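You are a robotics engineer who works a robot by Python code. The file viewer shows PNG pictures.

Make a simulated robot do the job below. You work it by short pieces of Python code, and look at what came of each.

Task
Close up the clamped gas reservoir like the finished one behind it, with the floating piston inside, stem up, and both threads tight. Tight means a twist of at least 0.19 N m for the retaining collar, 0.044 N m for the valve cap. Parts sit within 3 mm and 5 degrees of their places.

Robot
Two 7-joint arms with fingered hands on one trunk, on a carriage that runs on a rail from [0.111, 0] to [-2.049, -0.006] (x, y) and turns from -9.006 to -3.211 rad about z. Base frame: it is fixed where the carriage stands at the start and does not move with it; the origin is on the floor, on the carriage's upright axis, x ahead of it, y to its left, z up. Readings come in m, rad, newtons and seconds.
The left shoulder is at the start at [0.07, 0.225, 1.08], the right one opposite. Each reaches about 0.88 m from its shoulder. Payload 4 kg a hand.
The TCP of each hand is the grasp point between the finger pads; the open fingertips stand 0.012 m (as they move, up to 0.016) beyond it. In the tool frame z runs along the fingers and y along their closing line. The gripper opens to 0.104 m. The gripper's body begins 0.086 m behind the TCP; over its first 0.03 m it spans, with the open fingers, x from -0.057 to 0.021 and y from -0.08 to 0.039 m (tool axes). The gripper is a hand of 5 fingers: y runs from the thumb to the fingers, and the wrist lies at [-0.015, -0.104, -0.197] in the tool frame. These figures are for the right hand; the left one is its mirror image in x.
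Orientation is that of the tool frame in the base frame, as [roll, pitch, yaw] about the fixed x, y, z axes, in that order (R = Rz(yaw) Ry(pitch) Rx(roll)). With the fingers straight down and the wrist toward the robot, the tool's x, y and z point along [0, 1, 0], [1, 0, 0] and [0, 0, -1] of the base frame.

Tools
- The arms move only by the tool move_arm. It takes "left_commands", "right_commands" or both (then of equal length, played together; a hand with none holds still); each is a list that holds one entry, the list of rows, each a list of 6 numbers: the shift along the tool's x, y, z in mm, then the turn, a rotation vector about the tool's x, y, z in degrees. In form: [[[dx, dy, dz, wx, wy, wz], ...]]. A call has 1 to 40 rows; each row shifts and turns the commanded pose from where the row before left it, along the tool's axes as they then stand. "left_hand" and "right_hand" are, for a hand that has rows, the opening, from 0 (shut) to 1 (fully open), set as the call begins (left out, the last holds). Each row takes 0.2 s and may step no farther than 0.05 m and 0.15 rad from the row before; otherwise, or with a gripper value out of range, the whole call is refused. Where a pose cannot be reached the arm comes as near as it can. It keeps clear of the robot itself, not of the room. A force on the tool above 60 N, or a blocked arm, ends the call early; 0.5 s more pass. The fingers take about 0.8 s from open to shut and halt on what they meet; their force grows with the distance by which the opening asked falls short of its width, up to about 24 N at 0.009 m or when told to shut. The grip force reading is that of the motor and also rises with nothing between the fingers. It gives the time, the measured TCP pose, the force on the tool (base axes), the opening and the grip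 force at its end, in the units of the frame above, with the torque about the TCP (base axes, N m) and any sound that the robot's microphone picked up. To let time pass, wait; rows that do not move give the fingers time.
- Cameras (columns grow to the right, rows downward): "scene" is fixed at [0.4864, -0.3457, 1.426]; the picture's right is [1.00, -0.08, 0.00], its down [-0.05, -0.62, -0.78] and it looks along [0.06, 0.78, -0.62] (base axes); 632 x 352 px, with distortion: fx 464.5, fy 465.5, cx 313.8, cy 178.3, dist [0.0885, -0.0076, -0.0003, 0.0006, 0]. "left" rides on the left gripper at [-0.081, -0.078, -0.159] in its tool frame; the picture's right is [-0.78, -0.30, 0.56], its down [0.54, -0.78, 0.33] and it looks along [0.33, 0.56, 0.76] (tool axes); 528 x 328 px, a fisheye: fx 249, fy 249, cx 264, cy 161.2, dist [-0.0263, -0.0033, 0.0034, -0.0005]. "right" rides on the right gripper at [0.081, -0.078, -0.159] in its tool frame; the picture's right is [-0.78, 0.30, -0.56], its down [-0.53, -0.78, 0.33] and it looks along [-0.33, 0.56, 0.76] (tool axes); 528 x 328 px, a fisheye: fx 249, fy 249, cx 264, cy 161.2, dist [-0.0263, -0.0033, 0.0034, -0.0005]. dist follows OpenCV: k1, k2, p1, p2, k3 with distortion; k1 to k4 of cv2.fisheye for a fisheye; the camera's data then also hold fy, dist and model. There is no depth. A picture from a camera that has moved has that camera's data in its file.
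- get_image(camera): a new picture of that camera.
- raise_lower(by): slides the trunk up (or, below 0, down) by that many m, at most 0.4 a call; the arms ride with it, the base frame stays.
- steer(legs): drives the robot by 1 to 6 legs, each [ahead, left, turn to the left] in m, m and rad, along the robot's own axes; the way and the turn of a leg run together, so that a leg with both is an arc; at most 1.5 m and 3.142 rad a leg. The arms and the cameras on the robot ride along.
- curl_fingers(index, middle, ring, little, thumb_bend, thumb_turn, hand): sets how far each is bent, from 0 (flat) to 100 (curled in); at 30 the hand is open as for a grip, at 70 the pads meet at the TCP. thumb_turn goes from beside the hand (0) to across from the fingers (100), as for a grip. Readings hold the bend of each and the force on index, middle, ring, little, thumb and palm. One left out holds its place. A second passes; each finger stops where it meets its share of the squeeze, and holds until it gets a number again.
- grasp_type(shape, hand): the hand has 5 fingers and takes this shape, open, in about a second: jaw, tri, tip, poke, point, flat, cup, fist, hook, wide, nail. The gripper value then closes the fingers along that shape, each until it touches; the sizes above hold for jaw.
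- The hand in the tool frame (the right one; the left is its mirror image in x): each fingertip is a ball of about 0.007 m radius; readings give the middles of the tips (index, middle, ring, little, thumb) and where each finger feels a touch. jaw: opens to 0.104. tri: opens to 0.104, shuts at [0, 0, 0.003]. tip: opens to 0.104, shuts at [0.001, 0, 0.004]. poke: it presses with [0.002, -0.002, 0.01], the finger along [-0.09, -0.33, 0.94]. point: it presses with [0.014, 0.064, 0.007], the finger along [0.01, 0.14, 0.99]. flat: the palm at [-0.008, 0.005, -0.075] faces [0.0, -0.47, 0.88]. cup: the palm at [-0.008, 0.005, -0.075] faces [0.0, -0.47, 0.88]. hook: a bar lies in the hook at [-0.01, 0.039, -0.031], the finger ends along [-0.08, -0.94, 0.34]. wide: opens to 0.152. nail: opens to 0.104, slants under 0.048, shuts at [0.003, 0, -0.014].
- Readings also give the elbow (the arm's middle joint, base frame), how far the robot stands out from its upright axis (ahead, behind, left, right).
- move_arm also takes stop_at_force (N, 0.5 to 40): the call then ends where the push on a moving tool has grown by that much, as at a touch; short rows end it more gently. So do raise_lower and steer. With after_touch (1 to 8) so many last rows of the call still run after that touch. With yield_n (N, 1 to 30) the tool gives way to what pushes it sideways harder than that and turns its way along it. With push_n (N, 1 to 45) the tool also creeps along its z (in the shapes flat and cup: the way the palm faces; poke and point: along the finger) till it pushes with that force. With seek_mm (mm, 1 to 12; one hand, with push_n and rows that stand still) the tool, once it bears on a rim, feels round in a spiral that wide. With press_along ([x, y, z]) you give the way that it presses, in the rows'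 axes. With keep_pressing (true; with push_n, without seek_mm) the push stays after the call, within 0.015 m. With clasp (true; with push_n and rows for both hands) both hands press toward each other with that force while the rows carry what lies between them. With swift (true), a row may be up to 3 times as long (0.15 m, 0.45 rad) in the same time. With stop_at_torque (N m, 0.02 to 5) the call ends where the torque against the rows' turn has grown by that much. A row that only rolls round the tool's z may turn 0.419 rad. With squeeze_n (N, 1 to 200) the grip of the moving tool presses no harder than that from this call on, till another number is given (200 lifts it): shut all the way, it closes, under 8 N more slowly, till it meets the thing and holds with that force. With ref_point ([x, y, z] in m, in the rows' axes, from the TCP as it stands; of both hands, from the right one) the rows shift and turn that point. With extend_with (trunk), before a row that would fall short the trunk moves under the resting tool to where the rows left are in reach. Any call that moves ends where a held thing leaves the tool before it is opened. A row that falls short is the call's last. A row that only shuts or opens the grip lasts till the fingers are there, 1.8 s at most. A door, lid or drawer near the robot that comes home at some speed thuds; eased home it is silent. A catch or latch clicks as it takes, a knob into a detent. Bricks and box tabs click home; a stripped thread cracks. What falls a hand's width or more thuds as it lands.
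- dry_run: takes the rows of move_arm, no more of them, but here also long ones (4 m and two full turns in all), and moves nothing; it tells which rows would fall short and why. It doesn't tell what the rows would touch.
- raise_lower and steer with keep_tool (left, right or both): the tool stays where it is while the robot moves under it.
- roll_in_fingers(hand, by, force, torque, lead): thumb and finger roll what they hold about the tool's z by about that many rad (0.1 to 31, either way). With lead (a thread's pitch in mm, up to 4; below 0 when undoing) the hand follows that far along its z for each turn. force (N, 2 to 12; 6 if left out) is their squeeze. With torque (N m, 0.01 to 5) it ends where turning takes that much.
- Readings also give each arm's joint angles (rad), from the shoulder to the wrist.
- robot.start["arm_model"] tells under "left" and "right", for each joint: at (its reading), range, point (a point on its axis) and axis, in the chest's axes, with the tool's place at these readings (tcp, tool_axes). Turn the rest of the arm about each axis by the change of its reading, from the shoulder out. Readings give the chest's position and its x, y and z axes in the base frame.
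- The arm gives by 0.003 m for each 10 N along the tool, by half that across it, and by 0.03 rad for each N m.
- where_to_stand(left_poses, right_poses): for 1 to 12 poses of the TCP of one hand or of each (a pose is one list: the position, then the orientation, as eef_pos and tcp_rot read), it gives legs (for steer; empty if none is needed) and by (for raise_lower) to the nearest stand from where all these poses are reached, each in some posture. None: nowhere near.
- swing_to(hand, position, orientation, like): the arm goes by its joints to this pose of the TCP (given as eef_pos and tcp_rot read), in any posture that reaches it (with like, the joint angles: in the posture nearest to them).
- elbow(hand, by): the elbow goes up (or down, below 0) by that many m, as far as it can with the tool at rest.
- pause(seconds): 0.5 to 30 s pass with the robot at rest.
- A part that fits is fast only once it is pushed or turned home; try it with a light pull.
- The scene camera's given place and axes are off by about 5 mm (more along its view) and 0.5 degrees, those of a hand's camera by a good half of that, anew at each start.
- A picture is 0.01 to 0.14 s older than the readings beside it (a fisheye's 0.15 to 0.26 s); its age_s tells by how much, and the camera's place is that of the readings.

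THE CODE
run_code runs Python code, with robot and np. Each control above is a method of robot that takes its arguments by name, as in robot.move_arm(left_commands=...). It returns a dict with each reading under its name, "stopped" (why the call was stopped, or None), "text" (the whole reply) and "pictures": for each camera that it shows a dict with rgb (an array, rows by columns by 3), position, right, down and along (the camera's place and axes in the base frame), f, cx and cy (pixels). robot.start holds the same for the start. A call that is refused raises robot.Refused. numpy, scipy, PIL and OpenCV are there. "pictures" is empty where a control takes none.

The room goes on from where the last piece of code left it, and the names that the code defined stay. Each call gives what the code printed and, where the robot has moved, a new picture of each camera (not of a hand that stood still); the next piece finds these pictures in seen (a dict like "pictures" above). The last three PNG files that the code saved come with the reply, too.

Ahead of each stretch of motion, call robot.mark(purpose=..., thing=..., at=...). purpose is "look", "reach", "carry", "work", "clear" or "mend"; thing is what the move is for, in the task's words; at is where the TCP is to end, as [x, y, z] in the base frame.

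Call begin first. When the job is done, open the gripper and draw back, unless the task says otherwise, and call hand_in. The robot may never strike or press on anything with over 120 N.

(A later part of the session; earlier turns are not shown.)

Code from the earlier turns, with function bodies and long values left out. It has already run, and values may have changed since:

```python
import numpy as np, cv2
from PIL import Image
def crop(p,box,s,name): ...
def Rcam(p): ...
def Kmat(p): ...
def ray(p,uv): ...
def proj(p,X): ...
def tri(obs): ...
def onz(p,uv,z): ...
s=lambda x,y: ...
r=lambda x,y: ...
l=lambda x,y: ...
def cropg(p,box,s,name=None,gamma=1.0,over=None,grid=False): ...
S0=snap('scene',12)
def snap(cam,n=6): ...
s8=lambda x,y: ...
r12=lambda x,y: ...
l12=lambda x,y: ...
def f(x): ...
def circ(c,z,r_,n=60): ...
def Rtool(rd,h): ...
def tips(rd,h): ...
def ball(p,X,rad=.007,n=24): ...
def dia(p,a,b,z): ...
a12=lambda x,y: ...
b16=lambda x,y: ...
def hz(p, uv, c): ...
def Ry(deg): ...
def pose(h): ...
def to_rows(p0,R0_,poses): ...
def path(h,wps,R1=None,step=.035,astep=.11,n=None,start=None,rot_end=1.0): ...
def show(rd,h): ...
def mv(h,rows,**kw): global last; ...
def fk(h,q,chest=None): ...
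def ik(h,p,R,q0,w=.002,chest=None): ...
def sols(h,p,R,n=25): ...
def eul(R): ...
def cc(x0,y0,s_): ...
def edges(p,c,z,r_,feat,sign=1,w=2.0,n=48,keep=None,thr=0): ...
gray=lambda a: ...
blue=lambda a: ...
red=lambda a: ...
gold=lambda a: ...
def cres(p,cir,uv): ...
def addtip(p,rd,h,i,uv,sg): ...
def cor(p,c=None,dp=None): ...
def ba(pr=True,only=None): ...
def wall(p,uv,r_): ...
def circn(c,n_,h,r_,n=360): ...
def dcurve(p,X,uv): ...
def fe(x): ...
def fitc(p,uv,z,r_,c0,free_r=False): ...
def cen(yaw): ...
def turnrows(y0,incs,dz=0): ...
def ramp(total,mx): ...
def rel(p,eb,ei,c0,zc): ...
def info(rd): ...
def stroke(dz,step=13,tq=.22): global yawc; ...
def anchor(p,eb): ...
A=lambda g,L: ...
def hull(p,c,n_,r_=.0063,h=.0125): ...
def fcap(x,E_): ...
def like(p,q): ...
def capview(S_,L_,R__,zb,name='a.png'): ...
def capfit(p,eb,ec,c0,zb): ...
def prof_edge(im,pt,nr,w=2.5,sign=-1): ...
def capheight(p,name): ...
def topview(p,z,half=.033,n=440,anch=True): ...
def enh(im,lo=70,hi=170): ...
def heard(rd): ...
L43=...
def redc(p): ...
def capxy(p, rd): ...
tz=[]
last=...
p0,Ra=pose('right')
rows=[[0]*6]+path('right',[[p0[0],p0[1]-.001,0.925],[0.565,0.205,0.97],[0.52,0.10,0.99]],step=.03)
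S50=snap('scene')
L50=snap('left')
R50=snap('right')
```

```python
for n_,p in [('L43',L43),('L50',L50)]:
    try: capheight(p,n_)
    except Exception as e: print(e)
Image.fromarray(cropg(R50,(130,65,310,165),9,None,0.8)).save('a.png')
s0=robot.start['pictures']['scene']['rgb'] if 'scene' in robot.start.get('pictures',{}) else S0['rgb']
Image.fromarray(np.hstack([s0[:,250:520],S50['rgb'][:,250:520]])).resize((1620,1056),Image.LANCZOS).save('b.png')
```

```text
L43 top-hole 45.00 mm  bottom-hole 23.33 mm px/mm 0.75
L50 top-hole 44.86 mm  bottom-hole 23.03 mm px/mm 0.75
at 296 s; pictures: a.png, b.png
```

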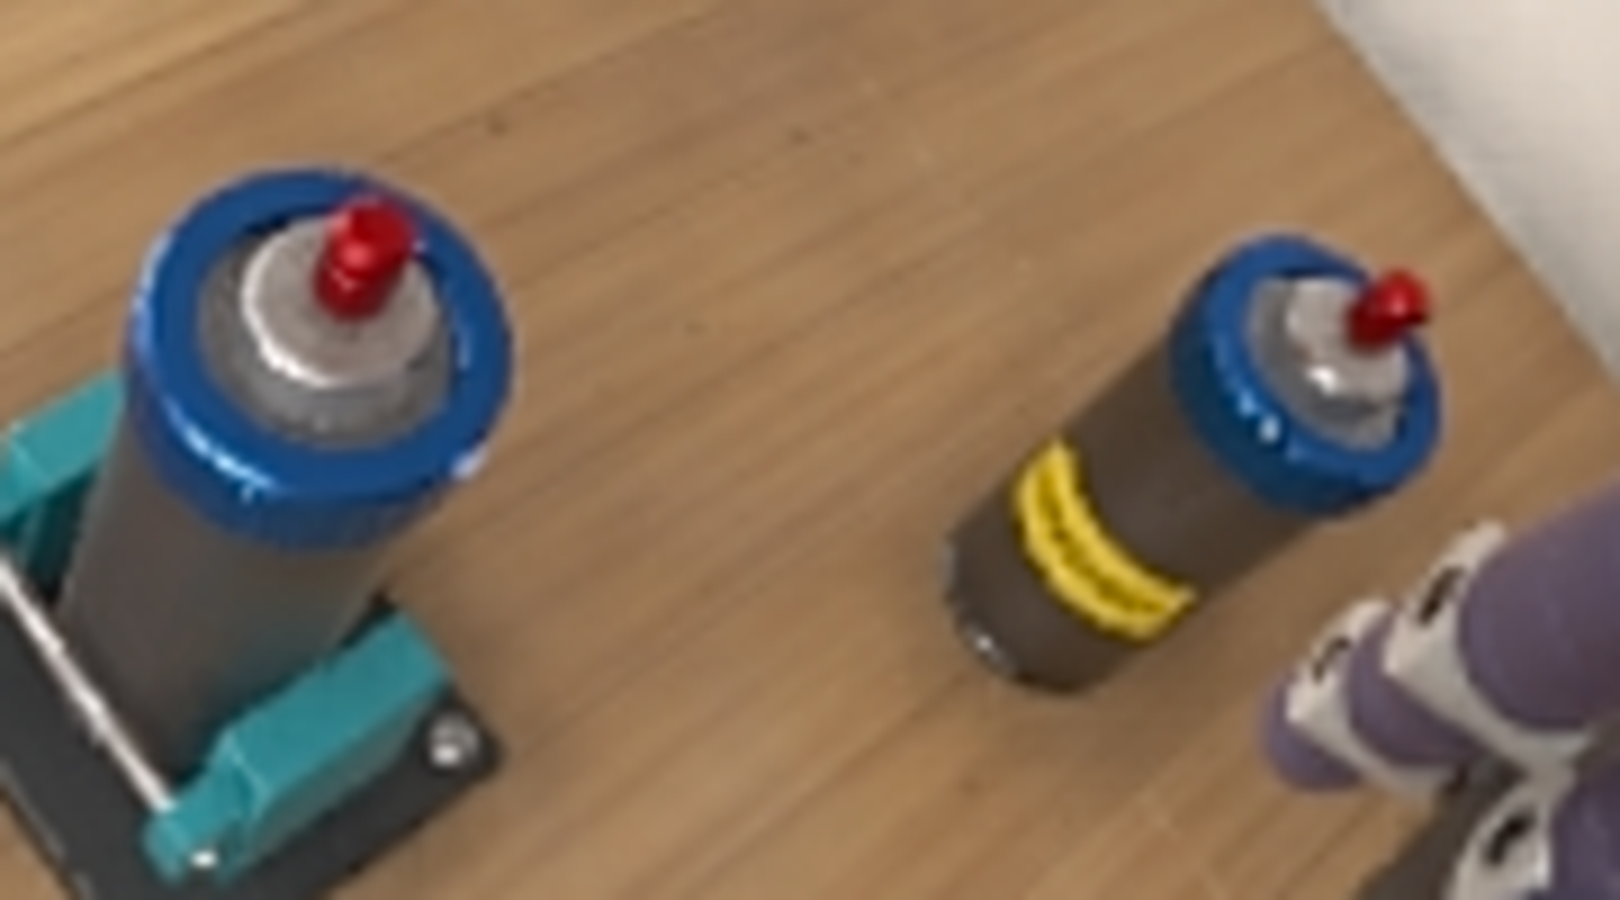

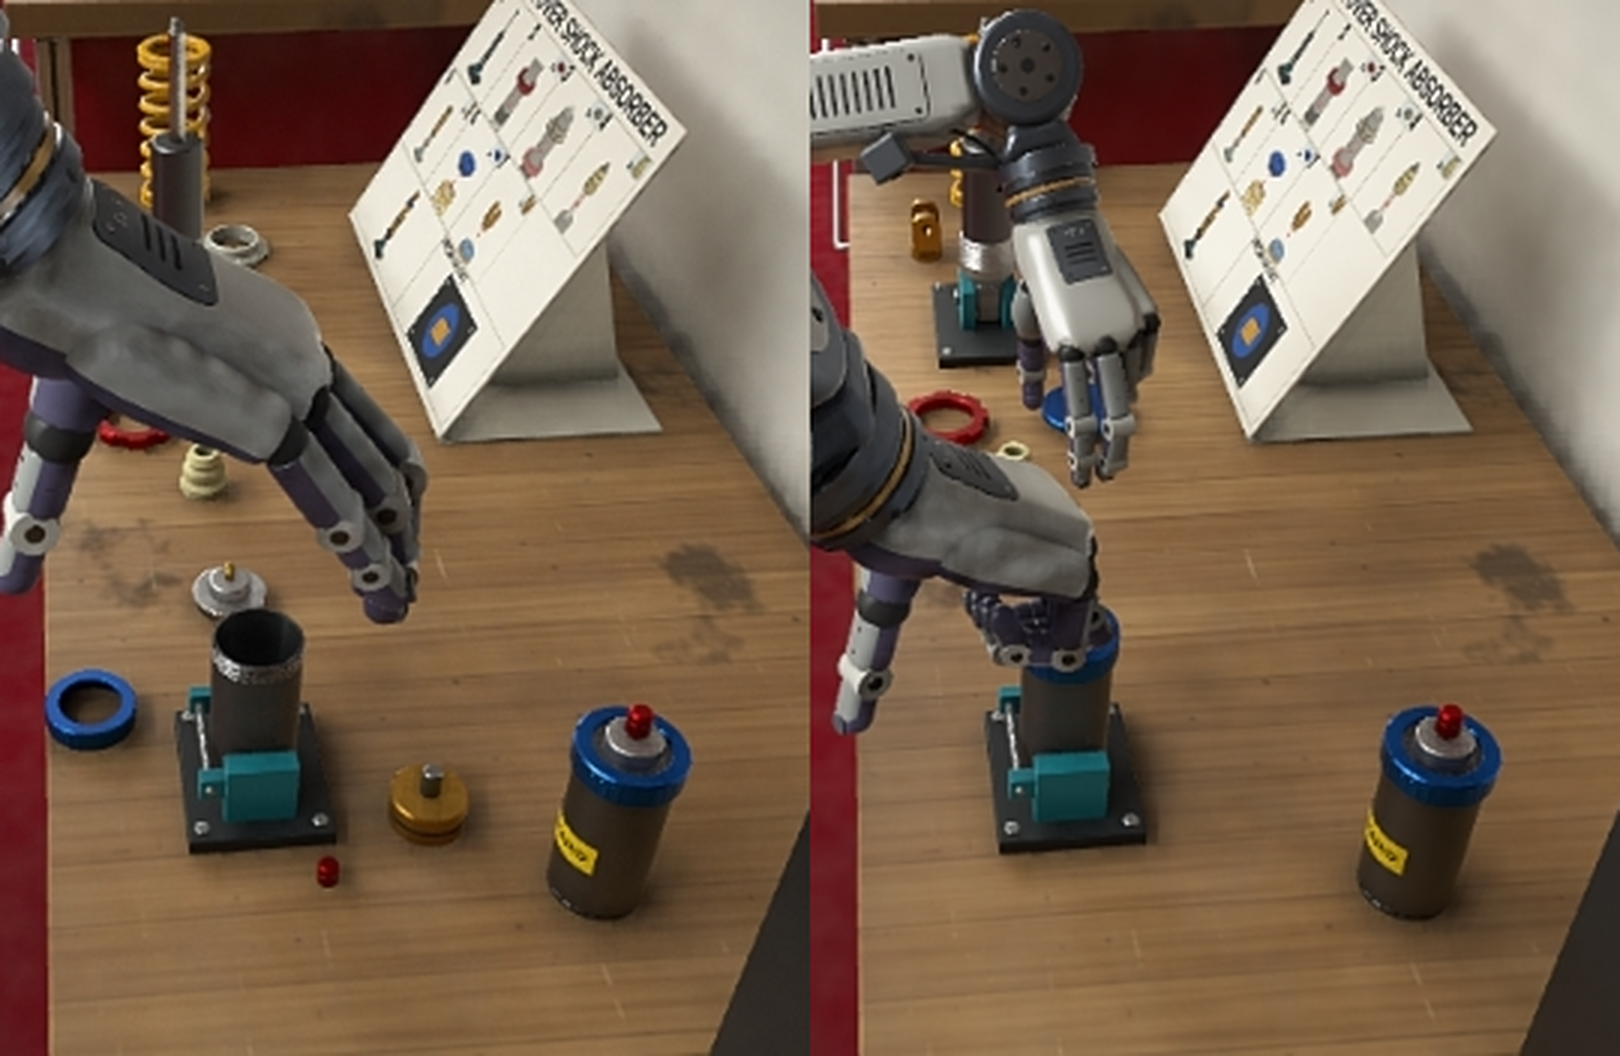

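Request:
hand_in()

```text
Handed in.
```

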